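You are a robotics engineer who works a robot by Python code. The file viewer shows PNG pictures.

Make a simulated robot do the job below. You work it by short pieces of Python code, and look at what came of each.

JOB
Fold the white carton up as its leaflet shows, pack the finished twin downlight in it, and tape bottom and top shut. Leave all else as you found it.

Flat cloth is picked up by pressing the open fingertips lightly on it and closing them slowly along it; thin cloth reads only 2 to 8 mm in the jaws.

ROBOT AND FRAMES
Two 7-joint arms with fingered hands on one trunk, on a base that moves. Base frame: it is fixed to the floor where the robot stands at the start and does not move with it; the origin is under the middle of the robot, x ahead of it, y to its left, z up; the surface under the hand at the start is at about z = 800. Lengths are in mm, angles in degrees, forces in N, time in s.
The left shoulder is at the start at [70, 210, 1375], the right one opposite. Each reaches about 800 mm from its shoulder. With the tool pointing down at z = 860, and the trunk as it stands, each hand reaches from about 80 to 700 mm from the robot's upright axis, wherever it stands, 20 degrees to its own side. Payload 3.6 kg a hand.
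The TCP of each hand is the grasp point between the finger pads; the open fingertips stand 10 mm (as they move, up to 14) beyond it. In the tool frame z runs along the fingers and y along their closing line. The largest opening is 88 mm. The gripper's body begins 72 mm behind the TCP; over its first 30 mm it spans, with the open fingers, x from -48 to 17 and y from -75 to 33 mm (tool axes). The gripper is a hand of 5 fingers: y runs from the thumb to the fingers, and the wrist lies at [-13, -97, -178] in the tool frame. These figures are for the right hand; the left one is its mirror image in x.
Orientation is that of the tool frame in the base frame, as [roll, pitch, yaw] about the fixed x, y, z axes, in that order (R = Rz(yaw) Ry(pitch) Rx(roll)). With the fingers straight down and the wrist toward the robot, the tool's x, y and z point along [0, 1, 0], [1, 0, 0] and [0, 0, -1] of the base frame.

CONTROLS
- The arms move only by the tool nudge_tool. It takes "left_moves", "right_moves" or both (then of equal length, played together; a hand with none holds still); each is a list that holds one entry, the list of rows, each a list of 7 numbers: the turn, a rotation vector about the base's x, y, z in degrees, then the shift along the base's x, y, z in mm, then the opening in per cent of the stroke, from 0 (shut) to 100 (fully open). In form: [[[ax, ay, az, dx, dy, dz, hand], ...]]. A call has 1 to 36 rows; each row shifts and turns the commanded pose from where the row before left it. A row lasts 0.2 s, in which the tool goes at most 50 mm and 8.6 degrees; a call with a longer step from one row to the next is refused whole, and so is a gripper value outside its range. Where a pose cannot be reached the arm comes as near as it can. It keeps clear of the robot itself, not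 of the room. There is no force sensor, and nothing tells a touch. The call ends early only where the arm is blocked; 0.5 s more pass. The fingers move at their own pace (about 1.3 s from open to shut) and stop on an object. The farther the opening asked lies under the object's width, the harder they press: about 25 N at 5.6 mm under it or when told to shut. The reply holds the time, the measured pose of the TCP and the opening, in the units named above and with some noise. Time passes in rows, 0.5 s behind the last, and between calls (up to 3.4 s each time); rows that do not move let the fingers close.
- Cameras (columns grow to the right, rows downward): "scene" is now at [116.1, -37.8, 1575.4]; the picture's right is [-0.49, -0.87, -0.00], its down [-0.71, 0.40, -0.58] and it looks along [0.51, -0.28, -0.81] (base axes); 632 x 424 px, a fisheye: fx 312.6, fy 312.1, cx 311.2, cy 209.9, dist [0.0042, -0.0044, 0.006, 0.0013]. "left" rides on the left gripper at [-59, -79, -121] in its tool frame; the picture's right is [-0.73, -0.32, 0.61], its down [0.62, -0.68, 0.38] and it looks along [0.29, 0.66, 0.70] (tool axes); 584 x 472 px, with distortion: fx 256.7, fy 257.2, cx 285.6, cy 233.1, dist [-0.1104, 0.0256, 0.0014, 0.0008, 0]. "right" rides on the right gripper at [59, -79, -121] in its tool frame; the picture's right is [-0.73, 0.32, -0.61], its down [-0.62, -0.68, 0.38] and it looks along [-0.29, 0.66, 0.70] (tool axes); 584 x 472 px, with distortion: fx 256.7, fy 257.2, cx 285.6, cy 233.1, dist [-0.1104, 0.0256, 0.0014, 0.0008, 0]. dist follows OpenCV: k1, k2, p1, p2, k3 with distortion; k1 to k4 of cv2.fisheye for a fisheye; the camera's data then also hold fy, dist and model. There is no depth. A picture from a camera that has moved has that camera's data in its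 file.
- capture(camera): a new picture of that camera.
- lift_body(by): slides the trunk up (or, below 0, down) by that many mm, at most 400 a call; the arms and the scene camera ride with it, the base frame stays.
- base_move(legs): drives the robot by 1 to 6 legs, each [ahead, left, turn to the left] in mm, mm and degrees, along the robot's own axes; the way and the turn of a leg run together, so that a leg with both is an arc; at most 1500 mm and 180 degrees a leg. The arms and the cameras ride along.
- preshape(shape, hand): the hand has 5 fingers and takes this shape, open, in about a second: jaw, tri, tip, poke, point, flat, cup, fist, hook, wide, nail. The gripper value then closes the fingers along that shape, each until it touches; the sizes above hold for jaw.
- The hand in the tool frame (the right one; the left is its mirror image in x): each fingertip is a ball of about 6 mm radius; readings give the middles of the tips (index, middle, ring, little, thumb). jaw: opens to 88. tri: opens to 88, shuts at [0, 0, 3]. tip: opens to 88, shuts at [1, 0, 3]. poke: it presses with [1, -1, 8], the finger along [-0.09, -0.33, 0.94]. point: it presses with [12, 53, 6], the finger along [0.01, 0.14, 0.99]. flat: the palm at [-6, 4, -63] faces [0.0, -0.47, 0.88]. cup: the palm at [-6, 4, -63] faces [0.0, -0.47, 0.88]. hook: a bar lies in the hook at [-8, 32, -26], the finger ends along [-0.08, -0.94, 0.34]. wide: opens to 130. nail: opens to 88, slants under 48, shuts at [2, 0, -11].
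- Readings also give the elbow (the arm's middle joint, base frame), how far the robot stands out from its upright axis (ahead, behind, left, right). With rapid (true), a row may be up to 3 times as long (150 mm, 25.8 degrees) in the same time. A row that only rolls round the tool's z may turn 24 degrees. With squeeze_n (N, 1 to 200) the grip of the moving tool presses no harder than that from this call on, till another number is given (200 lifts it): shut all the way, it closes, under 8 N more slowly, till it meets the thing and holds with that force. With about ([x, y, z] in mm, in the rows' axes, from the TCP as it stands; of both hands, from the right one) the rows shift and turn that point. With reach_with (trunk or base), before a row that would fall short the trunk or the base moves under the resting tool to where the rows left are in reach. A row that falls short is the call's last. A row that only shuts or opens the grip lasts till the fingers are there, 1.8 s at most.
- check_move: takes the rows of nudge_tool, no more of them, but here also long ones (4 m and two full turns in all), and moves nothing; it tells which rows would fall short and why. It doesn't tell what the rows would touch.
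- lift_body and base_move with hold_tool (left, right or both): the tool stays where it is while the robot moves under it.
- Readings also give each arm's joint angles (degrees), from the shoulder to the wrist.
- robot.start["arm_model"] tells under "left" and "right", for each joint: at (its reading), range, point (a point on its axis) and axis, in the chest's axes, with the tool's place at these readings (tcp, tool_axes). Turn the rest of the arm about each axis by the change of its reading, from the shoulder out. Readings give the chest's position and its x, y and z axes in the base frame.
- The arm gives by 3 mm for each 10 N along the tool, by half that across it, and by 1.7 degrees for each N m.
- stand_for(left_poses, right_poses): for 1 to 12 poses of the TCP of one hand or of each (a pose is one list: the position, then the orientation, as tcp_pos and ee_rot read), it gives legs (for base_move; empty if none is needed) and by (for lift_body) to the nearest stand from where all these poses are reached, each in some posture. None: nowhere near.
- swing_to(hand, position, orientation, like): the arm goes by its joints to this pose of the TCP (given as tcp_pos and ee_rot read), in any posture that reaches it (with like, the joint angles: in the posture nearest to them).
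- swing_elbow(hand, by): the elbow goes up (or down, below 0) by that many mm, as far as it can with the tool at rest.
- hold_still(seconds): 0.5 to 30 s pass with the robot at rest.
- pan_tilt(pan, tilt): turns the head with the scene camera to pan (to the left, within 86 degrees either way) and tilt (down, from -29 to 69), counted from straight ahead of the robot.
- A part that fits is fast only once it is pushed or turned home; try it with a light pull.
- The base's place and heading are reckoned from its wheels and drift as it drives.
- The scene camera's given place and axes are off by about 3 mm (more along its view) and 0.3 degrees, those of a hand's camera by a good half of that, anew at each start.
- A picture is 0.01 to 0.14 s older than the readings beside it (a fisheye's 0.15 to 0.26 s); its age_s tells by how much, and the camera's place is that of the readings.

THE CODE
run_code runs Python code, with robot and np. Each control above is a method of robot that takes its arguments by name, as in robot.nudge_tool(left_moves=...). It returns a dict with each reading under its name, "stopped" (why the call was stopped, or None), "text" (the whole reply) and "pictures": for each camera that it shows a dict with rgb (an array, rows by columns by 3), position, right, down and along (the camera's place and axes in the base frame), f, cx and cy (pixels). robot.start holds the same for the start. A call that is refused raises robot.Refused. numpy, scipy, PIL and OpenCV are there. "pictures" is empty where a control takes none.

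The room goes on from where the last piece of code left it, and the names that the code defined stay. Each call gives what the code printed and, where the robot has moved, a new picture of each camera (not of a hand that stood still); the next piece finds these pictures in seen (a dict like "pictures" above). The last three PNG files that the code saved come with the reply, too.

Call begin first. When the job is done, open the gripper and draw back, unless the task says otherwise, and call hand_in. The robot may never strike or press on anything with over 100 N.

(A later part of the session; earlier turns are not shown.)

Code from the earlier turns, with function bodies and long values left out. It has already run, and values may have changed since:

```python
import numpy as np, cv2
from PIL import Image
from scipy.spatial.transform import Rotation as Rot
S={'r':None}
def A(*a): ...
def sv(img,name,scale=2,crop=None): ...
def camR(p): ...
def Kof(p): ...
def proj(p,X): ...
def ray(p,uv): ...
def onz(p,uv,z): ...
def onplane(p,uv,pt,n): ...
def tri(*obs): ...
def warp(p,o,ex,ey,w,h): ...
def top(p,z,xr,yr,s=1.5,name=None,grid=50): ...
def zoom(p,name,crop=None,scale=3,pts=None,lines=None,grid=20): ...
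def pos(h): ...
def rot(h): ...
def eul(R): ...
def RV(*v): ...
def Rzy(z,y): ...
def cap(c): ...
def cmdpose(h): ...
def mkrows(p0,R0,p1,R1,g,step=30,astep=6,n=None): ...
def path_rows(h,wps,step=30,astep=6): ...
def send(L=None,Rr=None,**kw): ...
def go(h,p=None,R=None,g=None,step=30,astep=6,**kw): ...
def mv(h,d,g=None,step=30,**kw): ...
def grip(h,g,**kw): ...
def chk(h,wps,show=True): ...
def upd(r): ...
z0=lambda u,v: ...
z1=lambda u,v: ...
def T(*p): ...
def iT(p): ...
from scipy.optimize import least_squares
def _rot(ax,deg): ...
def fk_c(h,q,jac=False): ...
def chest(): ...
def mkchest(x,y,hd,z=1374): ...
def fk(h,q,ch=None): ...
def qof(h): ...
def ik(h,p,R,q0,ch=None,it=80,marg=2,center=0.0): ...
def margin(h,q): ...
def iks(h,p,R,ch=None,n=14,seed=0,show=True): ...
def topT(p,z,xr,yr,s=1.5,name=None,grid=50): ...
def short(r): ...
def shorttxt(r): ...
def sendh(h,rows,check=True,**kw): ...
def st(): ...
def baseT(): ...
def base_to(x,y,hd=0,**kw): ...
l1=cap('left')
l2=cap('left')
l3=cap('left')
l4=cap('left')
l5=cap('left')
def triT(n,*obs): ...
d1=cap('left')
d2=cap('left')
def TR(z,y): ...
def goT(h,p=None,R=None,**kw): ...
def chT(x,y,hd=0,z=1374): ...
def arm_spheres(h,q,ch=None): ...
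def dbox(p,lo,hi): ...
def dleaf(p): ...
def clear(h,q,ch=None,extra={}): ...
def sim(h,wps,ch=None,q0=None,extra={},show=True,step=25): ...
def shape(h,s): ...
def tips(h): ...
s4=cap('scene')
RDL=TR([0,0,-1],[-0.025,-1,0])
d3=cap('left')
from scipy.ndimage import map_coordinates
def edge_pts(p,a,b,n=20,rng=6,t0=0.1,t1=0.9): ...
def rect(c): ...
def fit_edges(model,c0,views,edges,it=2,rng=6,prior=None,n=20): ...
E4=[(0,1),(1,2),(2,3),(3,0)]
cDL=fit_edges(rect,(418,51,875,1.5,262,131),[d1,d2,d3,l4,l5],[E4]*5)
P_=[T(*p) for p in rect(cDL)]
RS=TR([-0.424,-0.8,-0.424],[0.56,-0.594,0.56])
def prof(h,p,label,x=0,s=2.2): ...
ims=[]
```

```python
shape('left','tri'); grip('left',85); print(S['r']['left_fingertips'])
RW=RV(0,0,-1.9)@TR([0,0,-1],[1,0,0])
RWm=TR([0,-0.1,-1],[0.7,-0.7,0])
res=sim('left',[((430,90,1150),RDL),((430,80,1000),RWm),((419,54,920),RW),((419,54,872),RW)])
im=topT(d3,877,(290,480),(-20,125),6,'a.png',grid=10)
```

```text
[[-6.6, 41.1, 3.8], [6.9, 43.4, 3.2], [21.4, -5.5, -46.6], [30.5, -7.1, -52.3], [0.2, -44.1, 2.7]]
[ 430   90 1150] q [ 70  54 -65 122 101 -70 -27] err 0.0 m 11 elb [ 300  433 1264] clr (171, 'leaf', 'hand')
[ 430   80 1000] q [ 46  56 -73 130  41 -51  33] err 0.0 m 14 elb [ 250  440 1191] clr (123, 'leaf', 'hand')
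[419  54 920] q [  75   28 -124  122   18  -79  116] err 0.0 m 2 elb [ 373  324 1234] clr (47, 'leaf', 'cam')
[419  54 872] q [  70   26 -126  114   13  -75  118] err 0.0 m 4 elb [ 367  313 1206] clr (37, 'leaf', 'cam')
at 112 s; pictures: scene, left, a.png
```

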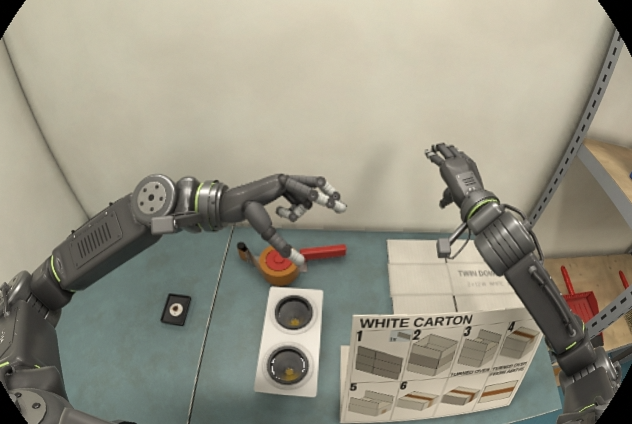

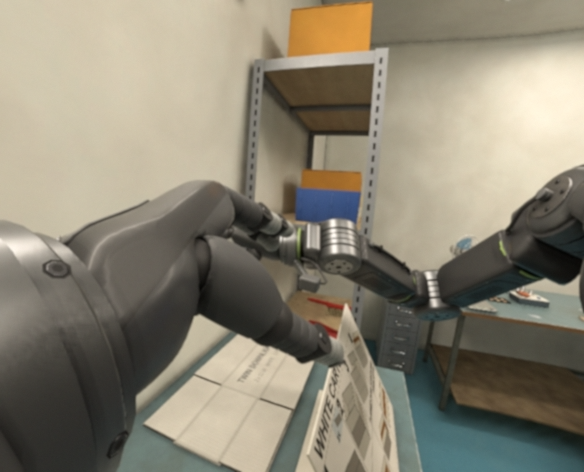

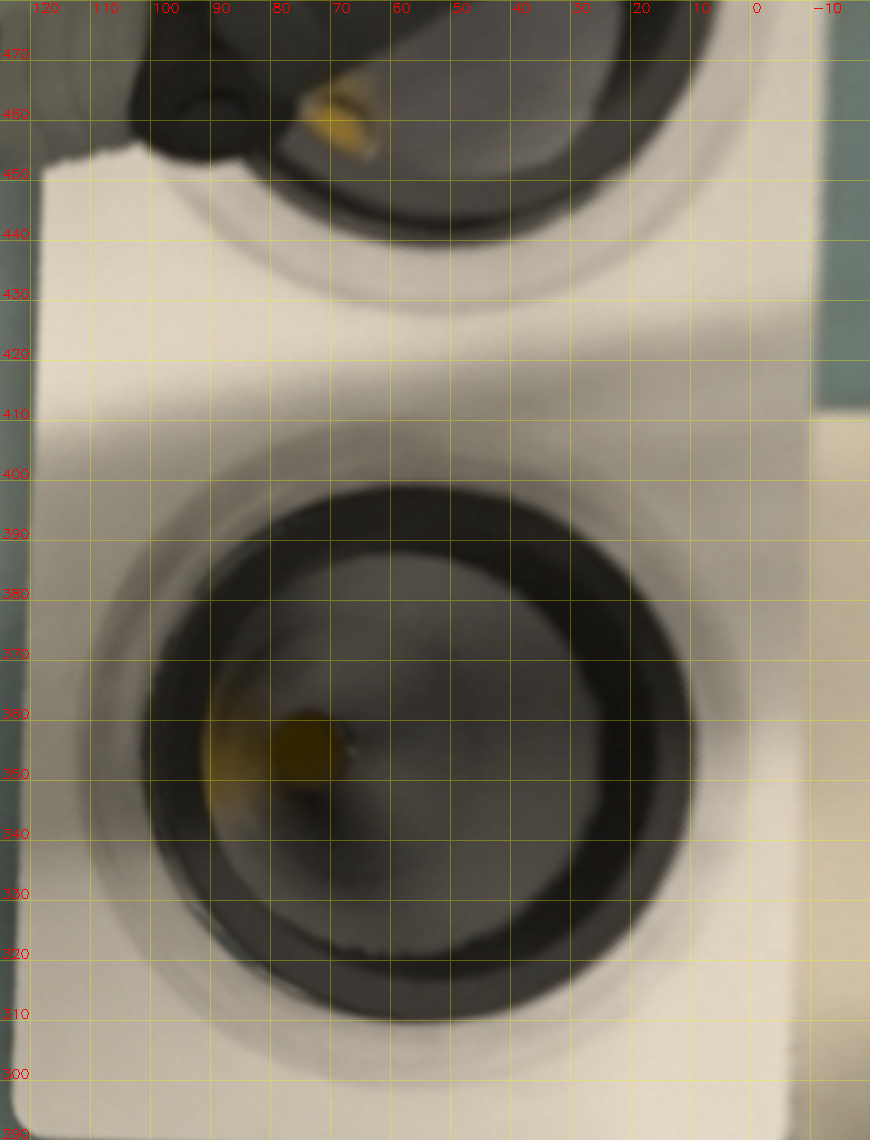

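```python
upd(robot.pan_tilt(pan=0,tilt=58))
goT('left',(430,90,1150),RDL); goT('left',(430,80,1000),RWm); goT('left',(419,53,905),RW)
goT('left',(419,52,893),RW)
st(); 
def rep(h):
    f=np.array(S['r'][h+'_fingertips']);print(iT(pos(h)).round(1),'op',S['r'][h+'_opening'],'tips',np.round(f,0).astype(int).tolist())
rep('left')
for i in range(6):
    mv('left',(0,0,-3)); rep('left')
```

```text
left pos err [-2.3  -2.62  1.  ]
left pos err [ 2.74 -0.45  1.2 ]
left T [421.8  52.2 894.2] z [-0.01  0.01 -1.  ] y [ 1.   -0.03 -0.01] open 79.1 tri q [  63   31 -114  118   12  -79  107] elbT [ 346.  336. 1186.]
right T [ 594.6 -216.2 1192.2] z [ 0.76  0.01 -0.65] y [0.62 0.28 0.73] open 87.7 jaw q [ 20  48 -23 129   3 -47  37] elbT [ 199. -441. 1131.]
baseT [32.28 -8.09] hd -0.4 chest z 1320.8 t 121.4
[421.8  52.2 894.2] op 79.1 tips [[-7, 44, 3], [7, 43, 3], [21, -6, -47], [30, -7, -52], [0, -44, 3]]
[421.5  53.2 889. ] op 79.1 tips [[-7, 44, 3], [7, 43, 3], [21, -6, -47], [30, -7, -52], [0, -44, 3]]
[420.6  52.8 887.3] op 79.1 tips [[-7, 44, 3], [7, 43, 3], [21, -6, -47], [30, -7, -52], [0, -44, 3]]
[421.1  53.3 883.5] op 79.1 tips [[-7, 44, 3], [7, 43, 3], [21, -6, -47], [30, -7, -52], [0, -44, 3]]
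[421.3  52.1 880.5] op 79.1 tips [[-7, 44, 3], [7, 43, 3], [21, -6, -47], [30, -7, -52], [0, -44, 3]]
[421.   53.2 877.3] op 79.1 tips [[-7, 44, 3], [7, 43, 3], [21, -6, -47], [30, -7, -52], [0, -44, 3]]
[420.8  53.3 874.5] op 79.0 tips [[-7, 44, 3], [7, 43, 3], [21, -6, -47], [30, -7, -52], [0, -44, 3]]
at 125 s; pictures: scene, left
```

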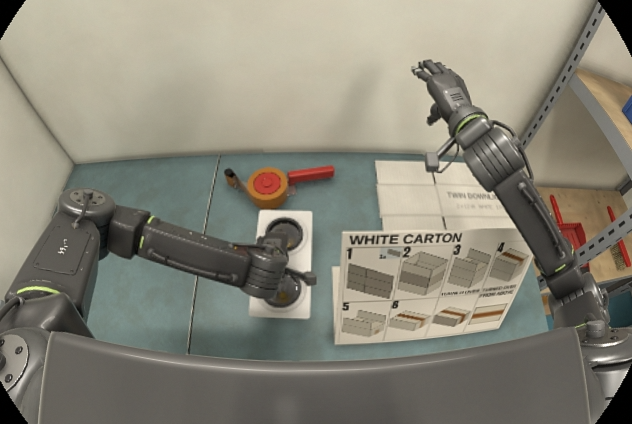

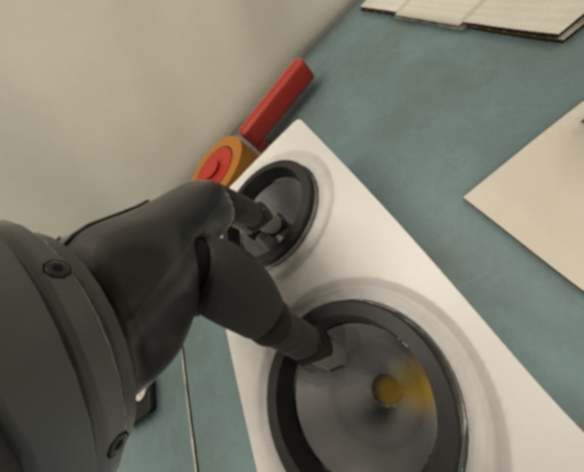

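```python
def rep(h):
    f=np.array(S['r'][h+'_fingertips']);print(iT(pos(h)).round(1),'op',S['r'][h+'_opening'],'tips',f[[0,1,2,4]].round(1).tolist())
a=zoom(cap('left'),None,(220,150,420,400),3.5)
for i in range(2):
    mv('left',(0,0,-2.5)); rep('left')
b=zoom(cap('left'),None,(220,150,420,400),3.5)
Image.fromarray(np.hstack([a,b])).save('a.png')
```

```text
[420.4  53.7 871.6] op 79.0 tips [[-7.0, 44.1, 3.4], [6.9, 43.4, 3.2], [21.4, -5.5, -46.6], [0.2, -44.1, 2.7]]
[421.9  53.9 868.9] op 79.0 tips [[-7.0, 44.1, 3.4], [6.9, 43.4, 3.2], [21.4, -5.5, -46.6], [0.2, -44.1, 2.7]]
at 126 s; pictures: scene, left, a.png
```

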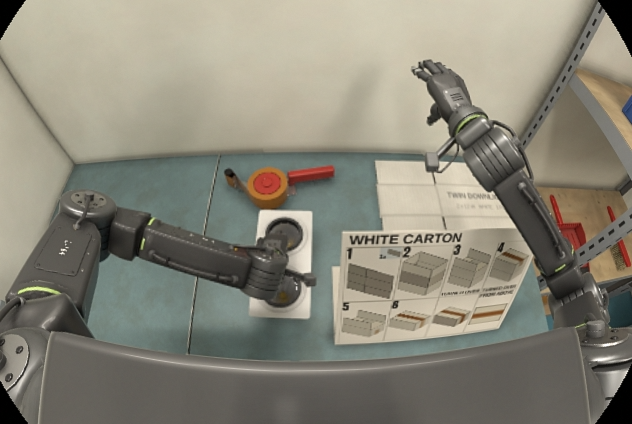

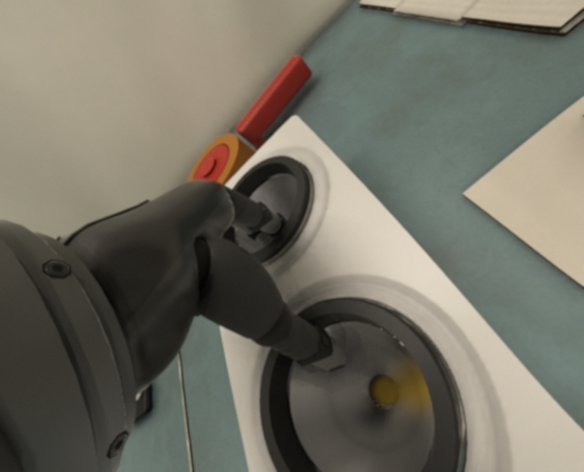

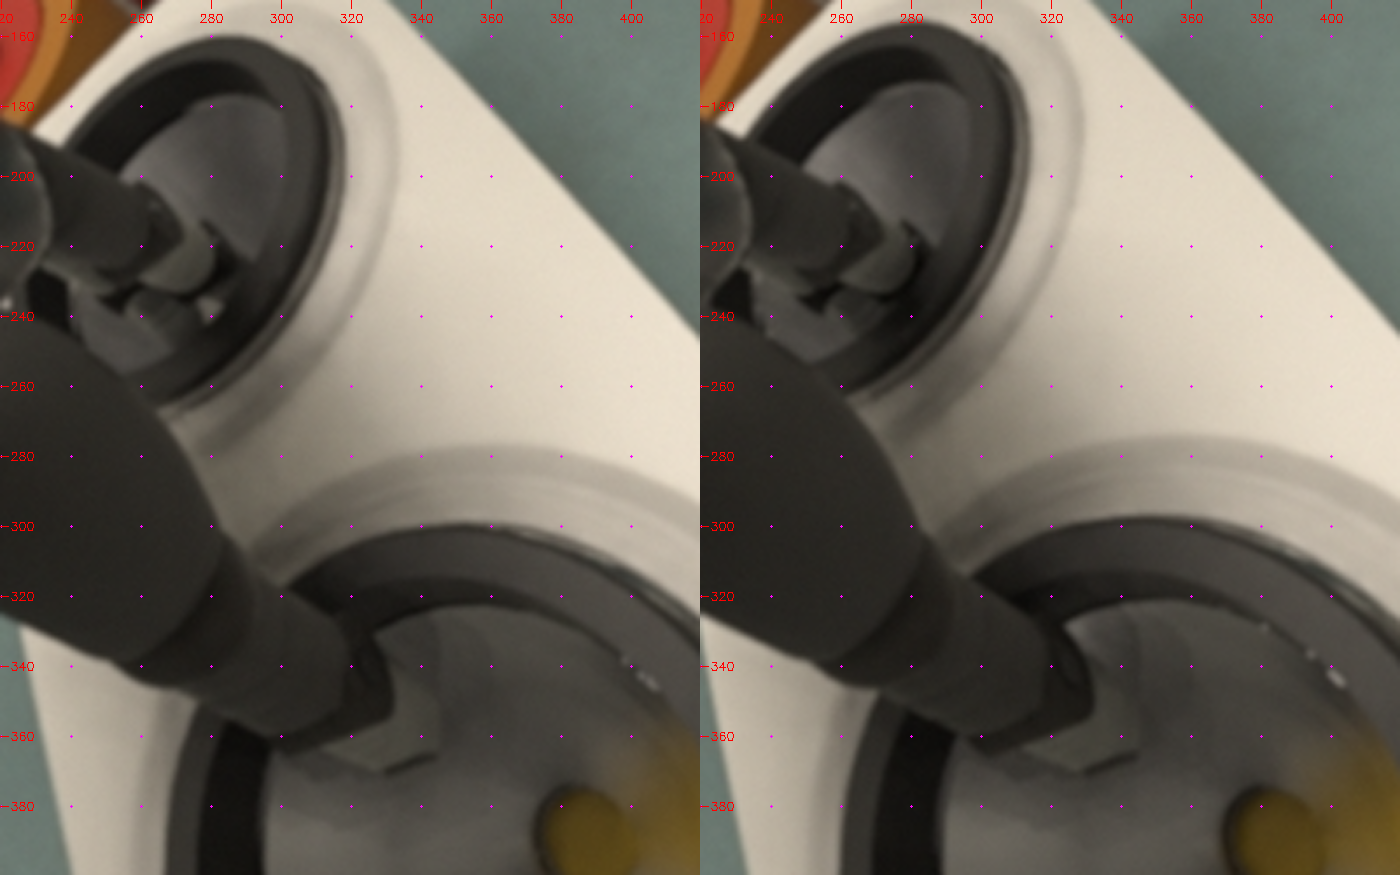

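```python
grip('left',0); rep('left'); upd(robot.hold_still(seconds=0.5)); rep('left')
a=cap('left')
mv('left',(0,0,4),step=2); rep('left')
mv('left',(0,0,6),step=2); rep('left')
b=cap('left')
Image.fromarray(np.hstack([zoom(a,None,(170,60,584,472),1.8),zoom(b,None,(170,60,584,472),1.8)])).save('a.png')
```

```text
[420.6  51.8 870.2] op 68.4 tips [[-5.4, 37.2, 5.0], [7.2, 36.7, 3.1], [20.7, -6.3, -50.1], [0.8, -35.5, 2.8]]
[420.5  51.8 870.2] op 68.0 tips [[-5.4, 37.2, 5.0], [7.2, 36.7, 3.1], [20.2, -6.1, -52.8], [0.8, -35.5, 2.8]]
[421.4  54.1 872.6] op 64.9 tips [[-5.4, 37.2, 5.0], [7.2, 36.7, 3.1], [20.6, -4.1, -55.0], [-0.5, -34.1, 2.5]]
[422.   53.7 877.5] op 63.3 tips [[-5.9, 35.6, 4.7], [6.7, 36.4, 4.2], [20.6, -4.1, -55.0], [0.9, -33.2, 3.2]]
at 130 s; pictures: scene, left, a.png
```

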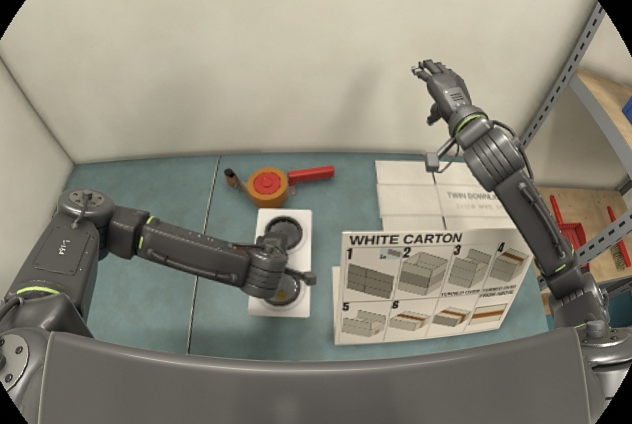

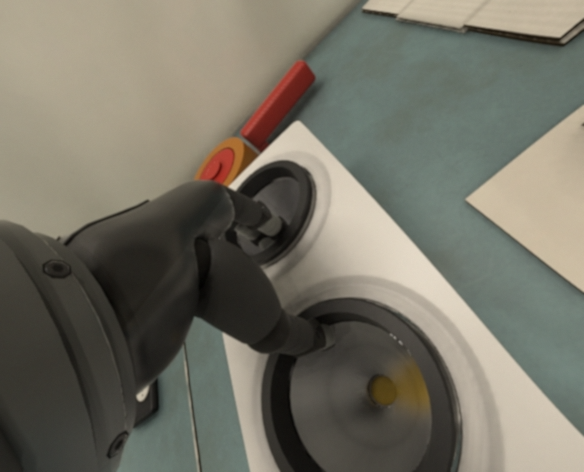

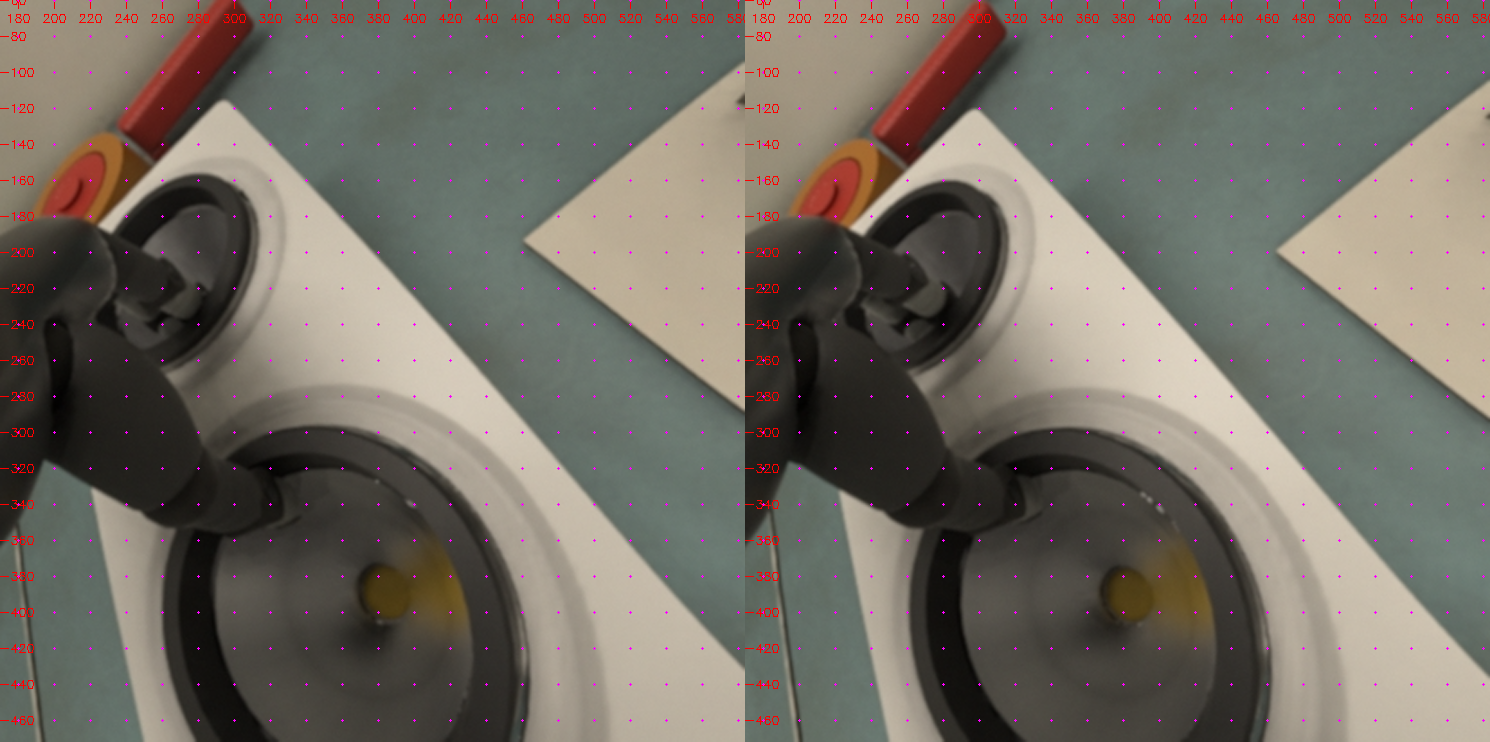

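```python
def rect6(c,L=263,W=130.6):
    x,y,z,a,pi,ro=c;R=Rot.from_euler('xyz',[ro,pi,a],degrees=True).as_matrix();o=A(x,y,z)
    return [o+R@A(sx*L/2,sy*W/2,0) for sx,sy in((1,1),(1,-1),(-1,-1),(-1,1))]
mv('left',(0,0,8),step=2); rep('left'); c1=cap('left')
upd(robot.hold_still(seconds=4)); rep('left'); c2=cap('left'); s6=cap('scene')
Image.fromarray(np.hstack([zoom(c1,None,(170,60,584,472),1.8),zoom(c2,None,(170,60,584,472),1.8)])).save('a.png')
def corner(p,u0,v0):
    g=cv2.cvtColor(p['rgb'],cv2.COLOR_RGB2GRAY).astype(float);w=g[v0-15:v0+15,u0-15:u0+15];m=w>(w.max()+np.percentile(w,10))/2
    ys,xs=np.nonzero(m);return xs[ys==ys.min()].mean()+u0-15,ys.min()+v0-15
print([corner(p,298,122) for p in (a,b,c1,c2)])
```

```text
[420.1  54.5 886.7] op 63.0 tips [[-5.9, 35.6, 4.7], [6.7, 36.4, 4.2], [20.6, -4.1, -55.0], [0.9, -33.2, 3.2]]
[420.1  54.5 886.6] op 54.9 tips [[-7.0, 37.4, 4.5], [6.7, 36.4, 4.2], [20.6, -4.1, -55.0], [0.0, -32.8, 3.1]]
[(np.float64(294.0), np.int64(116)), (np.float64(297.5), np.int64(121)), (np.float64(297.5), np.int64(121)), (np.float64(298.0), np.int64(121))]
at 135 s; pictures: scene, left, a.png
```

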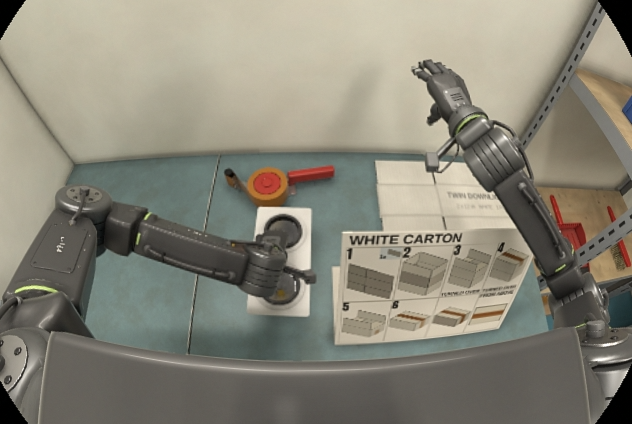

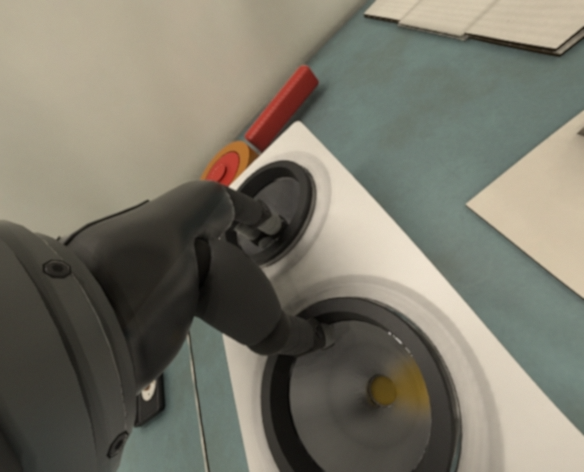

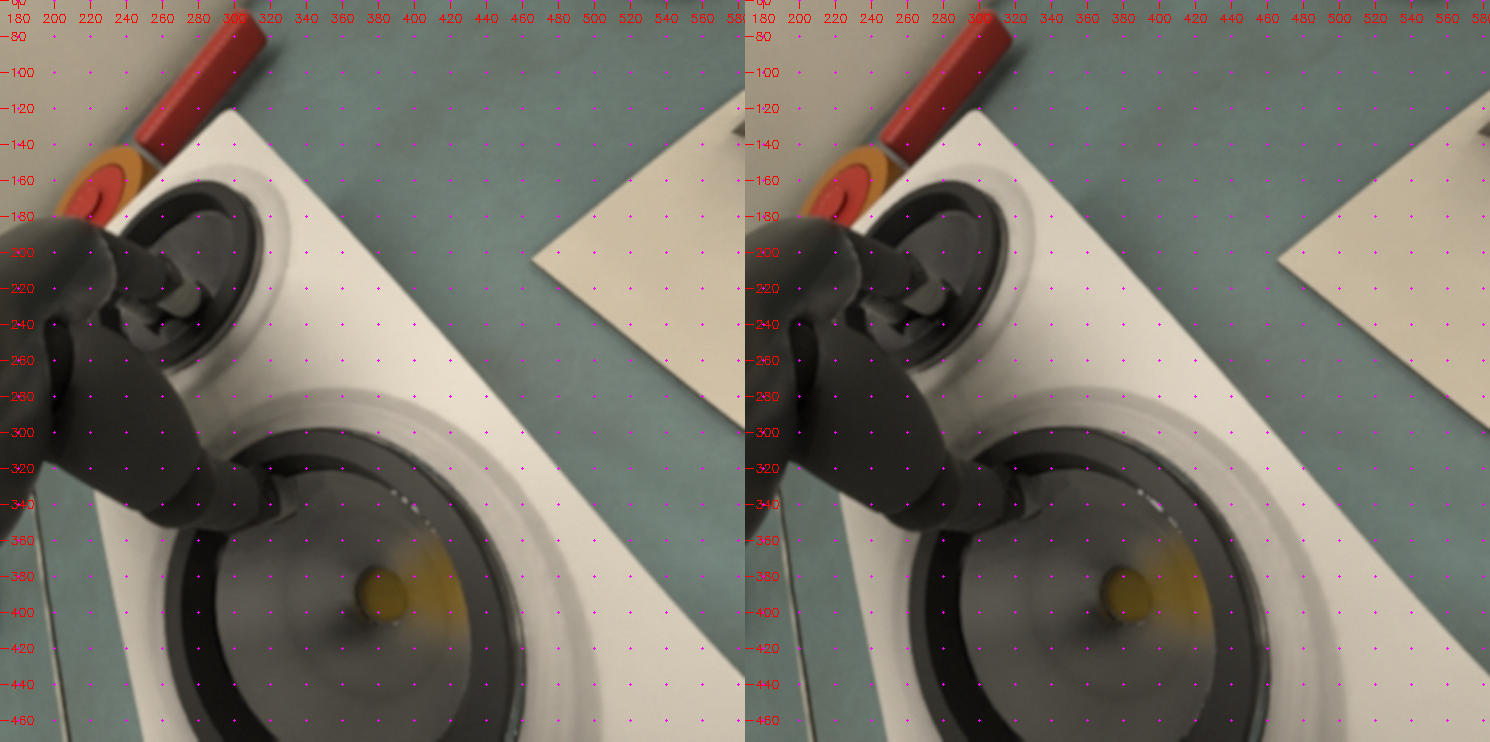

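```python
RW45=RV(0,0,-40)@RW; RW90=RV(0,0,-80)@RW
res=sim('left',[((400,130,893),RV(0,0,-15)@RW),((350,260,893),RW45),((325,410,893),RW90),((325,410,870),RW90)])
```

```text
[400 130 893] q [  69   49 -124  125    2  -60   98] err 0.0 m 7 elb [ 303  418 1227] clr (65, 'leaf', 'cam')
[350 260 893] q [  85   78 -143  123   -6  -17   70] err 0.0 m 4 elb [ 184  498 1290] clr (118, 'table', 'hand')
[325 410 893] q [  82   87 -133   94  142  -43 -117] err 0.0 m 2 elb [ 138  507 1297] clr (118, 'table', 'hand')
[325 410 870] q [  78   83 -134   90  150  -41 -124] err 0.0 m 13 elb [ 159  504 1290] clr (95, 'tableL', 'hand')
at 135 s; pictures: none, as the robot has not moved
```

```python
RW25=RV(0,0,-22)@RW
res=sim('left',[((400,140,893),RV(0,0,-10)@RW),((375,275,893),RW25),((375,275,870),RW25)])
goT('left',(400,140,893),RV(0,0,-10)@RW,step=15); rep('left'); print(corner(cap('left'),298,122))
goT('left',(375,275,893),RW25,step=15); rep('left'); print(corner(cap('left'),298,122)); st()
```

```text
[400 140 893] q [  68   50 -123  126    2  -63  101] err 0.0 m 6 elb [ 298  421 1224] clr (65, 'leaf', 'cam')
[375 275 893] q [  76   78 -134  123   -7  -28   84] err 0.0 m 13 elb [ 183  497 1282] clr (118, 'table', 'hand')
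[375 275 870] q [  71   75 -132  119  -14  -28   92] err 0.0 m 15 elb [ 196  491 1269] clr (95, 'table', 'hand')
[401.5 138.6 893.4] op 53.7 tips [[-7.0, 37.4, 4.5], [7.8, 35.5, 4.1], [20.6, -4.1, -55.0], [0.0, -32.8, 3.1]]
(np.float64(298.5), np.int64(122))
[374.5 276.1 892.7] op 53.3 tips [[-7.0, 37.4, 4.5], [7.8, 35.5, 4.1], [20.6, -4.1, -55.0], [0.0, -32.8, 3.1]]
(np.float64(298.5), np.int64(123))
left T [374.5 276.1 892.7] z [-0. -0. -1.] y [ 0.91 -0.4  -0.  ] open 53.3 tri q [  69   80 -124  123   -3  -28   79] elbT [ 172.  496. 1278.]
right T [ 594.9 -216.4 1192.8] z [ 0.76  0.01 -0.65] y [0.62 0.28 0.73] open 87.7 jaw q [ 21  48 -23 129   3 -47  37] elbT [ 199. -441. 1129.]
baseT [32.3  -8.19] hd -0.4 chest z 1321.4 t 139.8
at 140 s; pictures: scene, left
```

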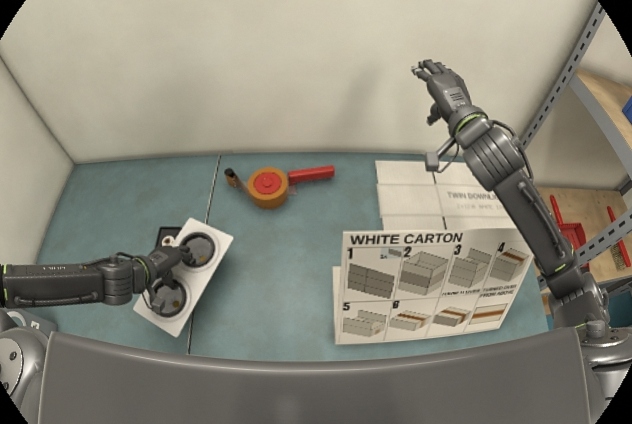

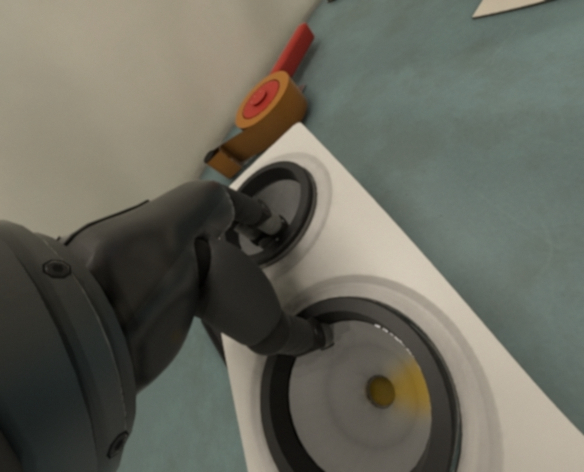

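```python
mv('left',(0,0,-18),step=5); mv('left',(0,0,-4),step=2); rep('left')
grip('left',85); rep('left')
mv('left',(0,0,40),step=10); 
goT('left',(450,200,1000),TR([0.1,-0.15,-1],[0.8,-0.6,0])); st()
s7=cap('scene'); 
```

```text
[375.3 275.1 873.2] op 53.0 tips [[-7.0, 37.4, 4.5], [7.8, 35.5, 4.1], [20.6, -4.1, -55.0], [0.0, -32.8, 3.1]]
[374.9 274.2 872.7] op 75.5 tips [[-6.9, 47.9, 2.9], [8.2, 44.0, 4.1], [21.2, -5.5, -47.5], [0.2, -43.6, 2.7]]
left T [449.8 199.6 999.7] z [ 0.1  -0.15 -0.98] y [ 0.8  -0.58  0.17] open 74.7 tri q [  86   76 -122  127   31  -22   50] elbT [ 202.  492. 1302.]
right T [ 594.6 -217.  1192.9] z [ 0.76  0.01 -0.65] y [0.62 0.28 0.73] open 87.7 jaw q [ 21  48 -23 129   3 -47  37] elbT [ 199. -440. 1130.]
baseT [32.3  -8.19] hd -0.4 chest z 1319.4 t 146.2
at 146 s; pictures: scene, left
```

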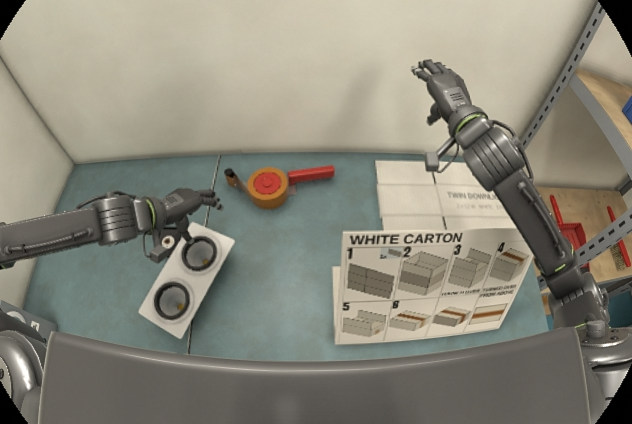

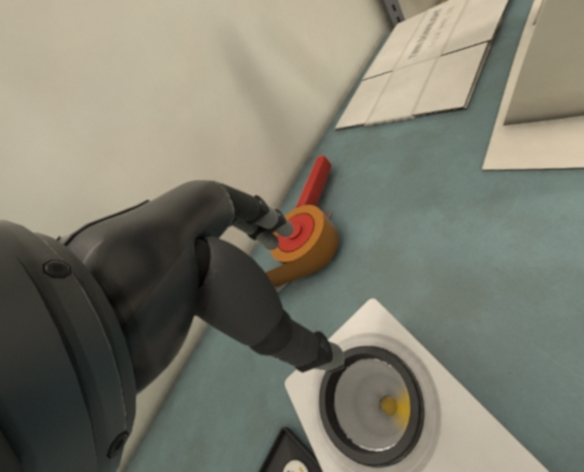

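```python
shape('left','jaw')
RG0=TR([0.35,0,-1],[1,0,0.35])
res=sim('left',[((560,140,930),TR([0.3,-0.1,-1],[1,-0.3,0.3])),((590,130,890),RG0)])
goT('left',(560,140,930),TR([0.3,-0.1,-1],[1,-0.3,0.3])); goT('left',(570,130,890),RG0)
g1=cap('left'); st()
zoom(g1,'a.png',(200,60,520,340),4.3,grid=10)
```

```text
[560 140 930] q [  60   50 -100  106   -4  -42   89] err 0.0 m 19 elb [ 292  419 1205] clr (157, 'table', 'hand')
[590 130 890] q [ 53  38 -96  94  -8 -57  99] err 0.0 m 24 elb [ 310  368 1161] clr (117, 'table', 'hand')
left T [569.6 129.  889.9] z [ 0.33 -0.   -0.95] y [0.95 0.   0.33] open 82.5 jaw q [ 51  40 -95  98 -10 -60 100] elbT [ 300.  375. 1158.]
right T [ 595.2 -217.4 1192.4] z [ 0.76  0.01 -0.65] y [0.62 0.28 0.73] open 87.7 jaw q [ 20  48 -23 129   3 -47  37] elbT [ 199. -440. 1130.]
baseT [32.3  -8.19] hd -0.4 chest z 1321.4 t 150.6
at 151 s; pictures: scene, left, a.png
```

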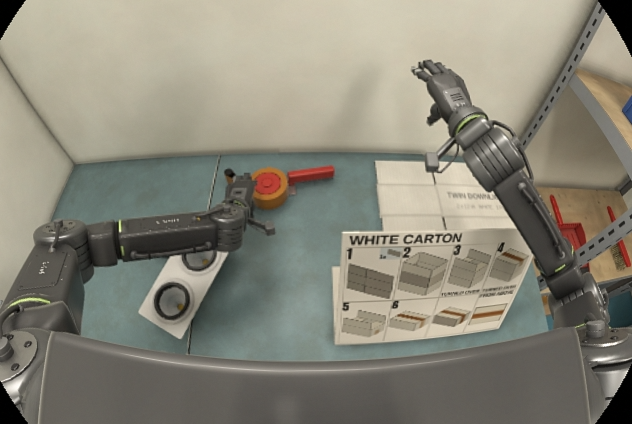

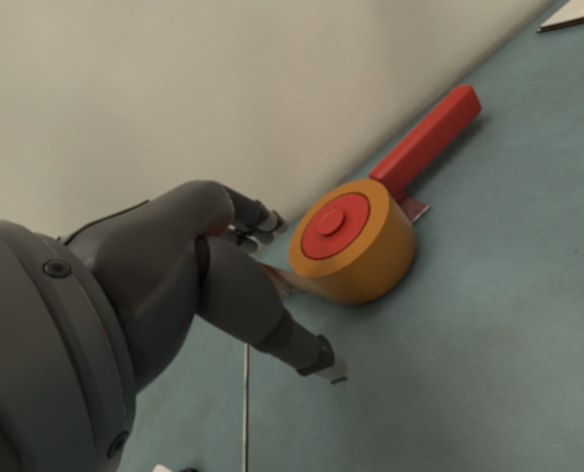

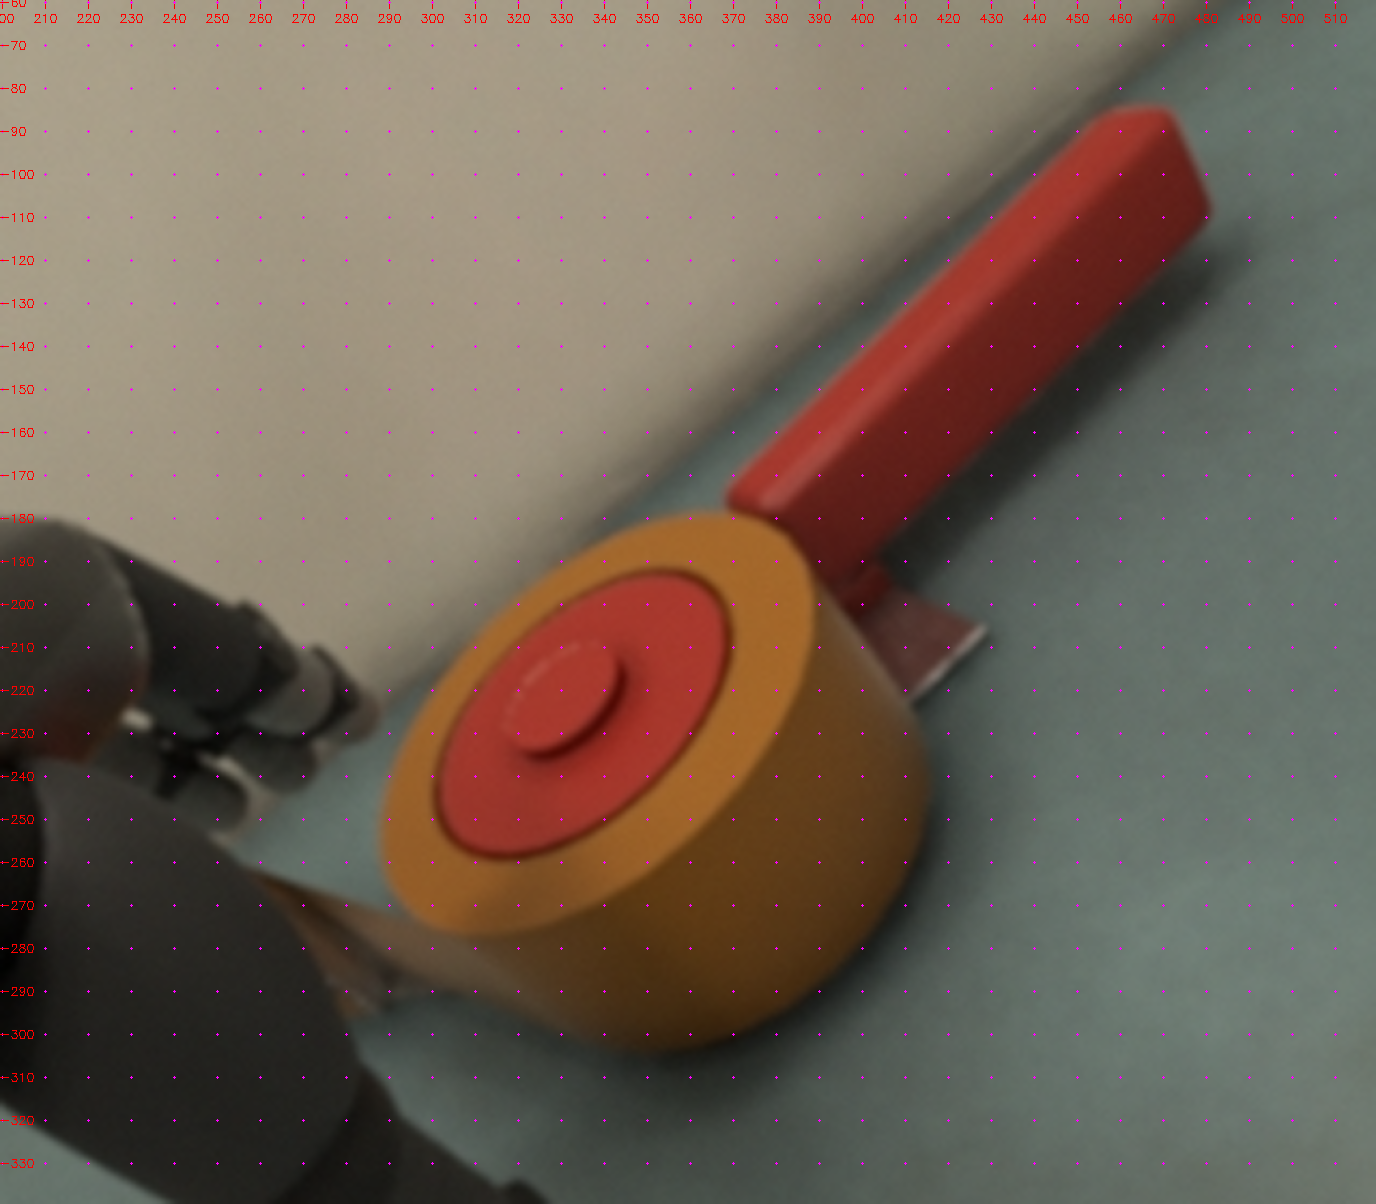

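```python
a=zoom(l5,None,(220,270,380,472),4,grid=10);b=zoom(l2,None,(340,80,510,282),4,grid=10)
Image.fromarray(np.hstack([a,b])).save('a.png')
triT('knob',(g1,(330,221)),(l2,(422.5,254.5)),(l3,(469.5,96.5)),(l1,(482.5,180)))
triT('roller',(l3,(367,208)),(l1,(358.5,271.5)),(l4,(217,409)))
triT('plate corner',(g1,(429,206)),(l5,(326.5,398)))
def circ(c,n=24):
    x,y,z,r=c;a=np.linspace(0,2*np.pi,n,endpoint=False);r=r/np.cos(np.pi/n)**0.5
    return [A(x+r*np.cos(t),y+r*np.sin(t),z) for t in a]
EC=[(i,(i+1)%24) for i in range(24)]
cR=fit_edges(circ,(650.5,104,857,37),[l1,l2,l3,g1],[EC]*4,n=2,rng=4)
```

```text
knob [649.8 101.7 858.3] [0.9 0.7 0.5 0.6]
roller [691.2 217.  856.8] [1.2 0.7 1.2]
plate corner [645.1  26.3 807.9] [0.2 0.2]
fit [650.4 101.8 854.8  38. ] med res 0.27 191
at 151 s; pictures: a.png
```

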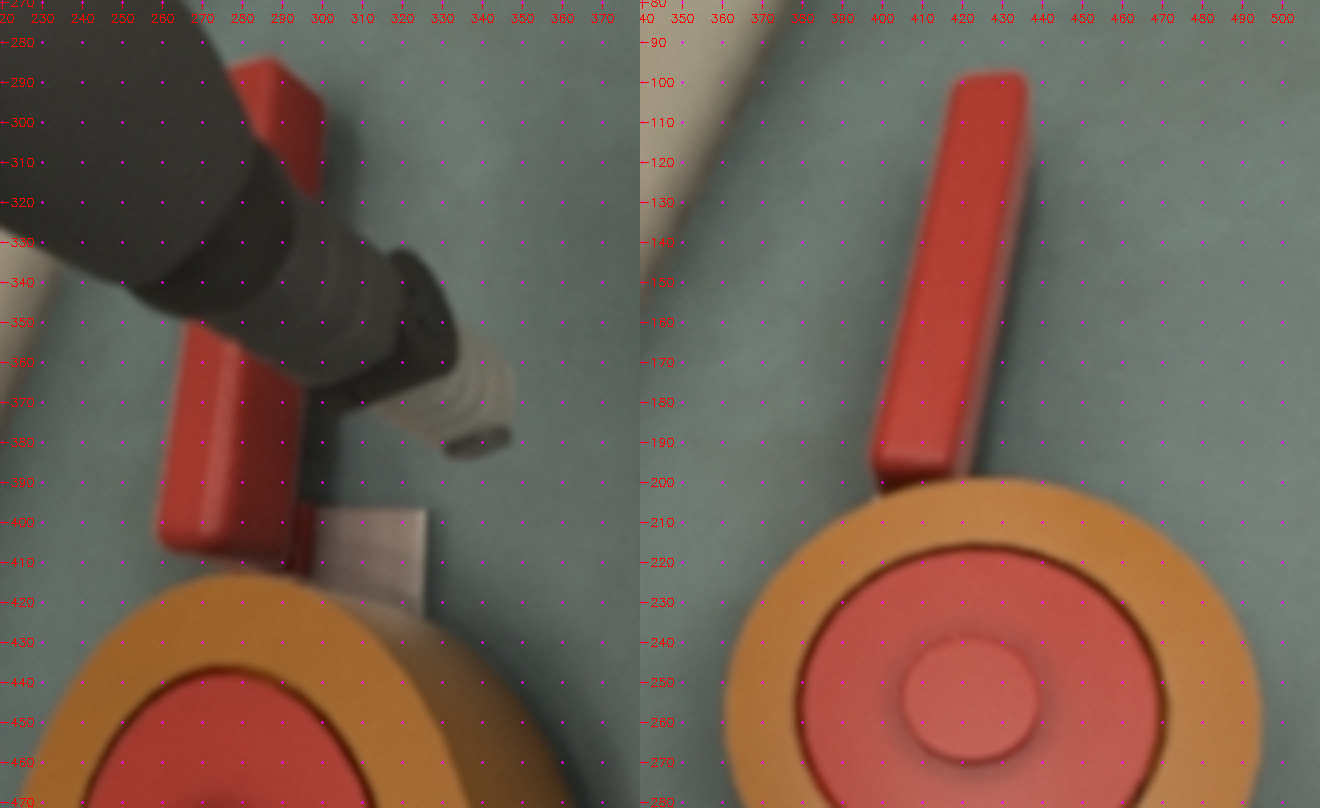

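```python
def hbox(c):
    x,y,z0,z1,a,L,W=c;return rect((x,y,z1,a,L,W))+rect((x,y,z0,a,L,W))
BE=[(0,1),(1,2),(2,3),(3,0),(4,5),(5,6),(6,7),(7,4),(0,4),(1,5),(2,6),(3,7)]
# a=-81: u points to the handle end; v=(+x) side ; 0: end/far,1:end/near,2:root/near,3:root/far
cH=fit_edges(hbox,(693,-10,812,850,-81,122,22),[g1,l2,l5,l1,l3],[[(3,0),(5,6),(1,5),(0,1)],[(3,0),(0,1),(5,6)],[(3,0),(5,6),(1,5),(2,3)],[(3,0),(5,6),(0,1),(1,5)],[(3,0),(5,6)]],rng=4)
P_=[T(*p) for p in hbox(cH)]
a=zoom(g1,None,(340,70,500,230),4.5,lines=[(P_[i],P_[j]) for i,j in BE]);b=zoom(l5,None,(220,270,380,430),4.5,lines=[(P_[i],P_[j]) for i,j in BE])
Image.fromarray(np.hstack([a,b])).save('a.png')
```

```text
fit [697.1 -14.8 798.2 845.6 -80.3 128.5  20. ] med res 0.31 226
at 151 s; pictures: a.png
```

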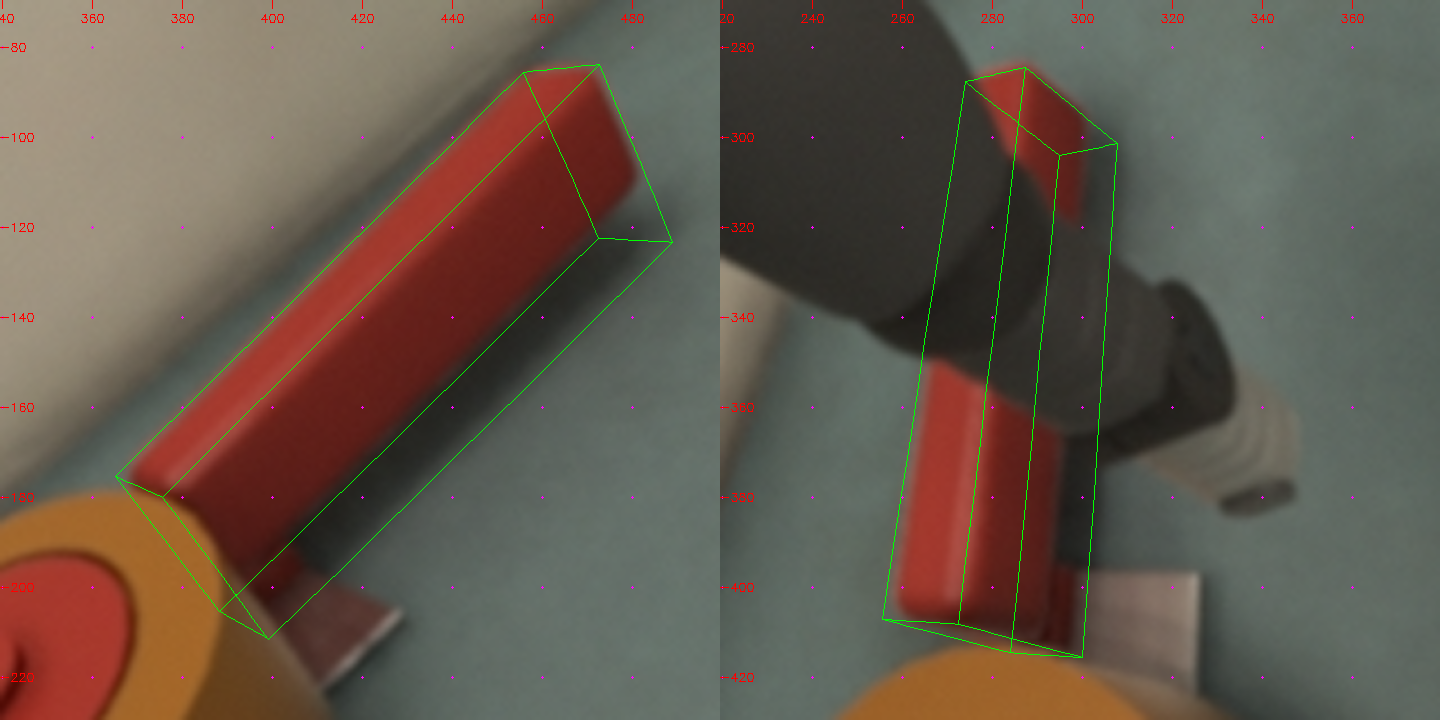

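```python
mv('right',T(-40,0,60))
base_to(60,-100,0); upd(robot.lift_body(by=-40)); st()
print(clear('right',qof('right'))[:3])
RG=RV(0,0,9.7)@TR([0,0,-1],[1,0,0])
res=sim('left',[((660,30,910),RV(0,-10,0)@RG),((692.5,0,890),RG),((692.5,0,813),RG),((692.5,0,860),RG),((692,330,860),RG),((692,330,813),RG)])
```

```text
left T [596.8  41.7 849.9] z [ 0.33  0.   -0.94] y [0.94 0.01 0.33] open 82.5 jaw q [ 51  40 -95  98 -10 -60 100] elbT [ 325.  282. 1122.]
right T [ 584.9 -303.  1212.4] z [ 0.76  0.02 -0.65] y [0.62 0.28 0.73] open 87.7 jaw q [ 25  53 -19 140  12 -58  37] elbT [ 237. -552. 1119.]
baseT [  61.8  -100.65] hd -0.3 chest z 1281.3 t 156.0
[(103, 'leaf', 'fore'), (105, 'post', 'upper'), (117, 'shelf', 'upper')]
[660  30 910] q [ 62  32 -90  89  17 -66  87] err 0.0 m 15 elb [ 373  249 1153] clr (71, 'leaf', 'fore')
[692   0 890] q [ 65  21 -89  69  33 -60  75] err 0.0 m 18 elb [ 397  194 1154] clr (79, 'wall', 'hand')
[692   0 813] q [ 58  14 -91  53  29 -49  76] err 0.0 m 23 elb [ 388  157 1121] clr (38, 'table', 'hand')
[692   0 860] q [ 62  19 -89  64  31 -56  76] err 0.0 m 25 elb [ 394  182 1141] clr (62, 'table', 'hand')
[692 330 860] q [ 63  46 -90  49  71 -27  26] err 0.0 m 26 elb [ 335  313 1173] clr (79, 'wall', 'hand')
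[692 330 813] q [ 57  38 -87  34  82 -22  11] err 0.0 m 32 elb [ 348  276 1141] clr (38, 'tableL', 'hand')
at 156 s; pictures: scene, right, left
```

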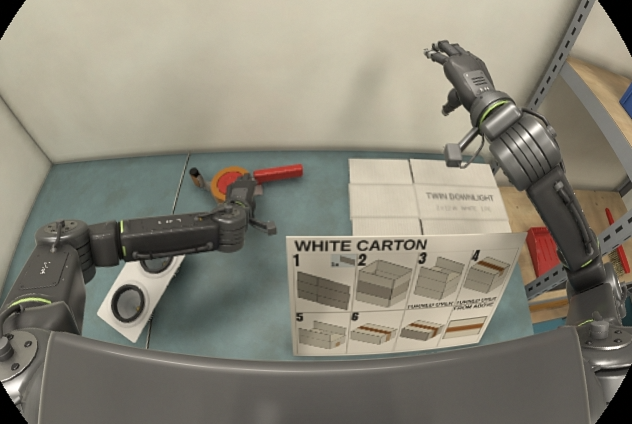

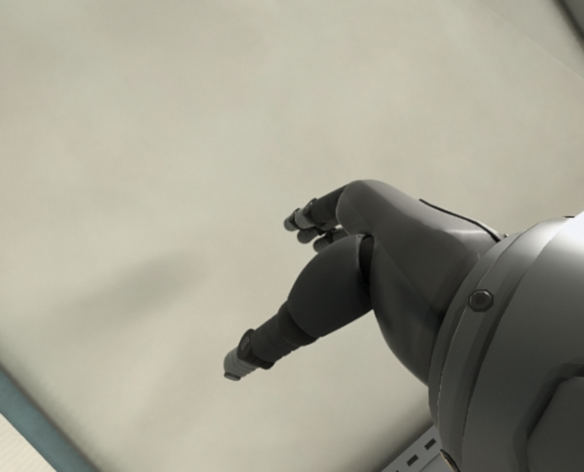

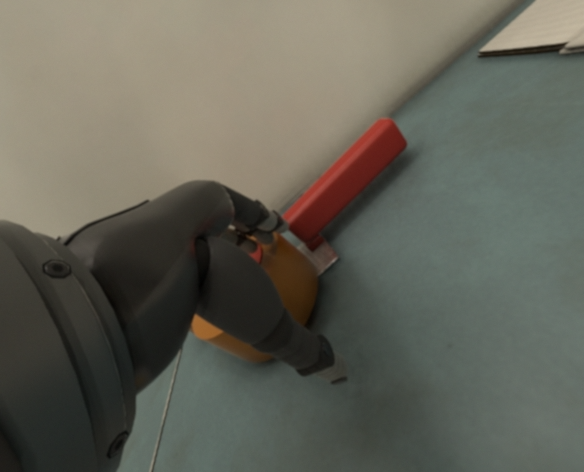

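```python
mv('left',(0,0,50))
goT('left',(660,30,910),RV(0,-10,0)@RG,g=65); goT('left',(692.5,0,885),RG)
g2=cap('left'); st()
cH=np.array([695,-15,815,847,-80.3,128,22]);P_=[T(*p) for p in hbox(cH)]
zoom(g2,'a.png',(200,120,480,400),4.3,lines=[(P_[i],P_[j]) for i,j in BE],pts=[T(645.1,26.3,806)]+[T(*t) for t in tips('left')])
```

```text
left T [691.3   1.9 886.3] z [-0.  0. -1.] y [0.99 0.17 0.  ] open 57.6 jaw q [ 64  22 -88  71  32 -61  76] elbT [ 396.  199. 1155.]
right T [ 583.2 -303.4 1212.7] z [ 0.76  0.02 -0.65] y [0.62 0.28 0.73] open 87.7 jaw q [ 25  53 -19 140  12 -59  37] elbT [ 234. -548. 1120.]
baseT [  61.8  -100.65] hd -0.3 chest z 1280.3 t 159.5
at 159 s; pictures: scene, left, a.png
```

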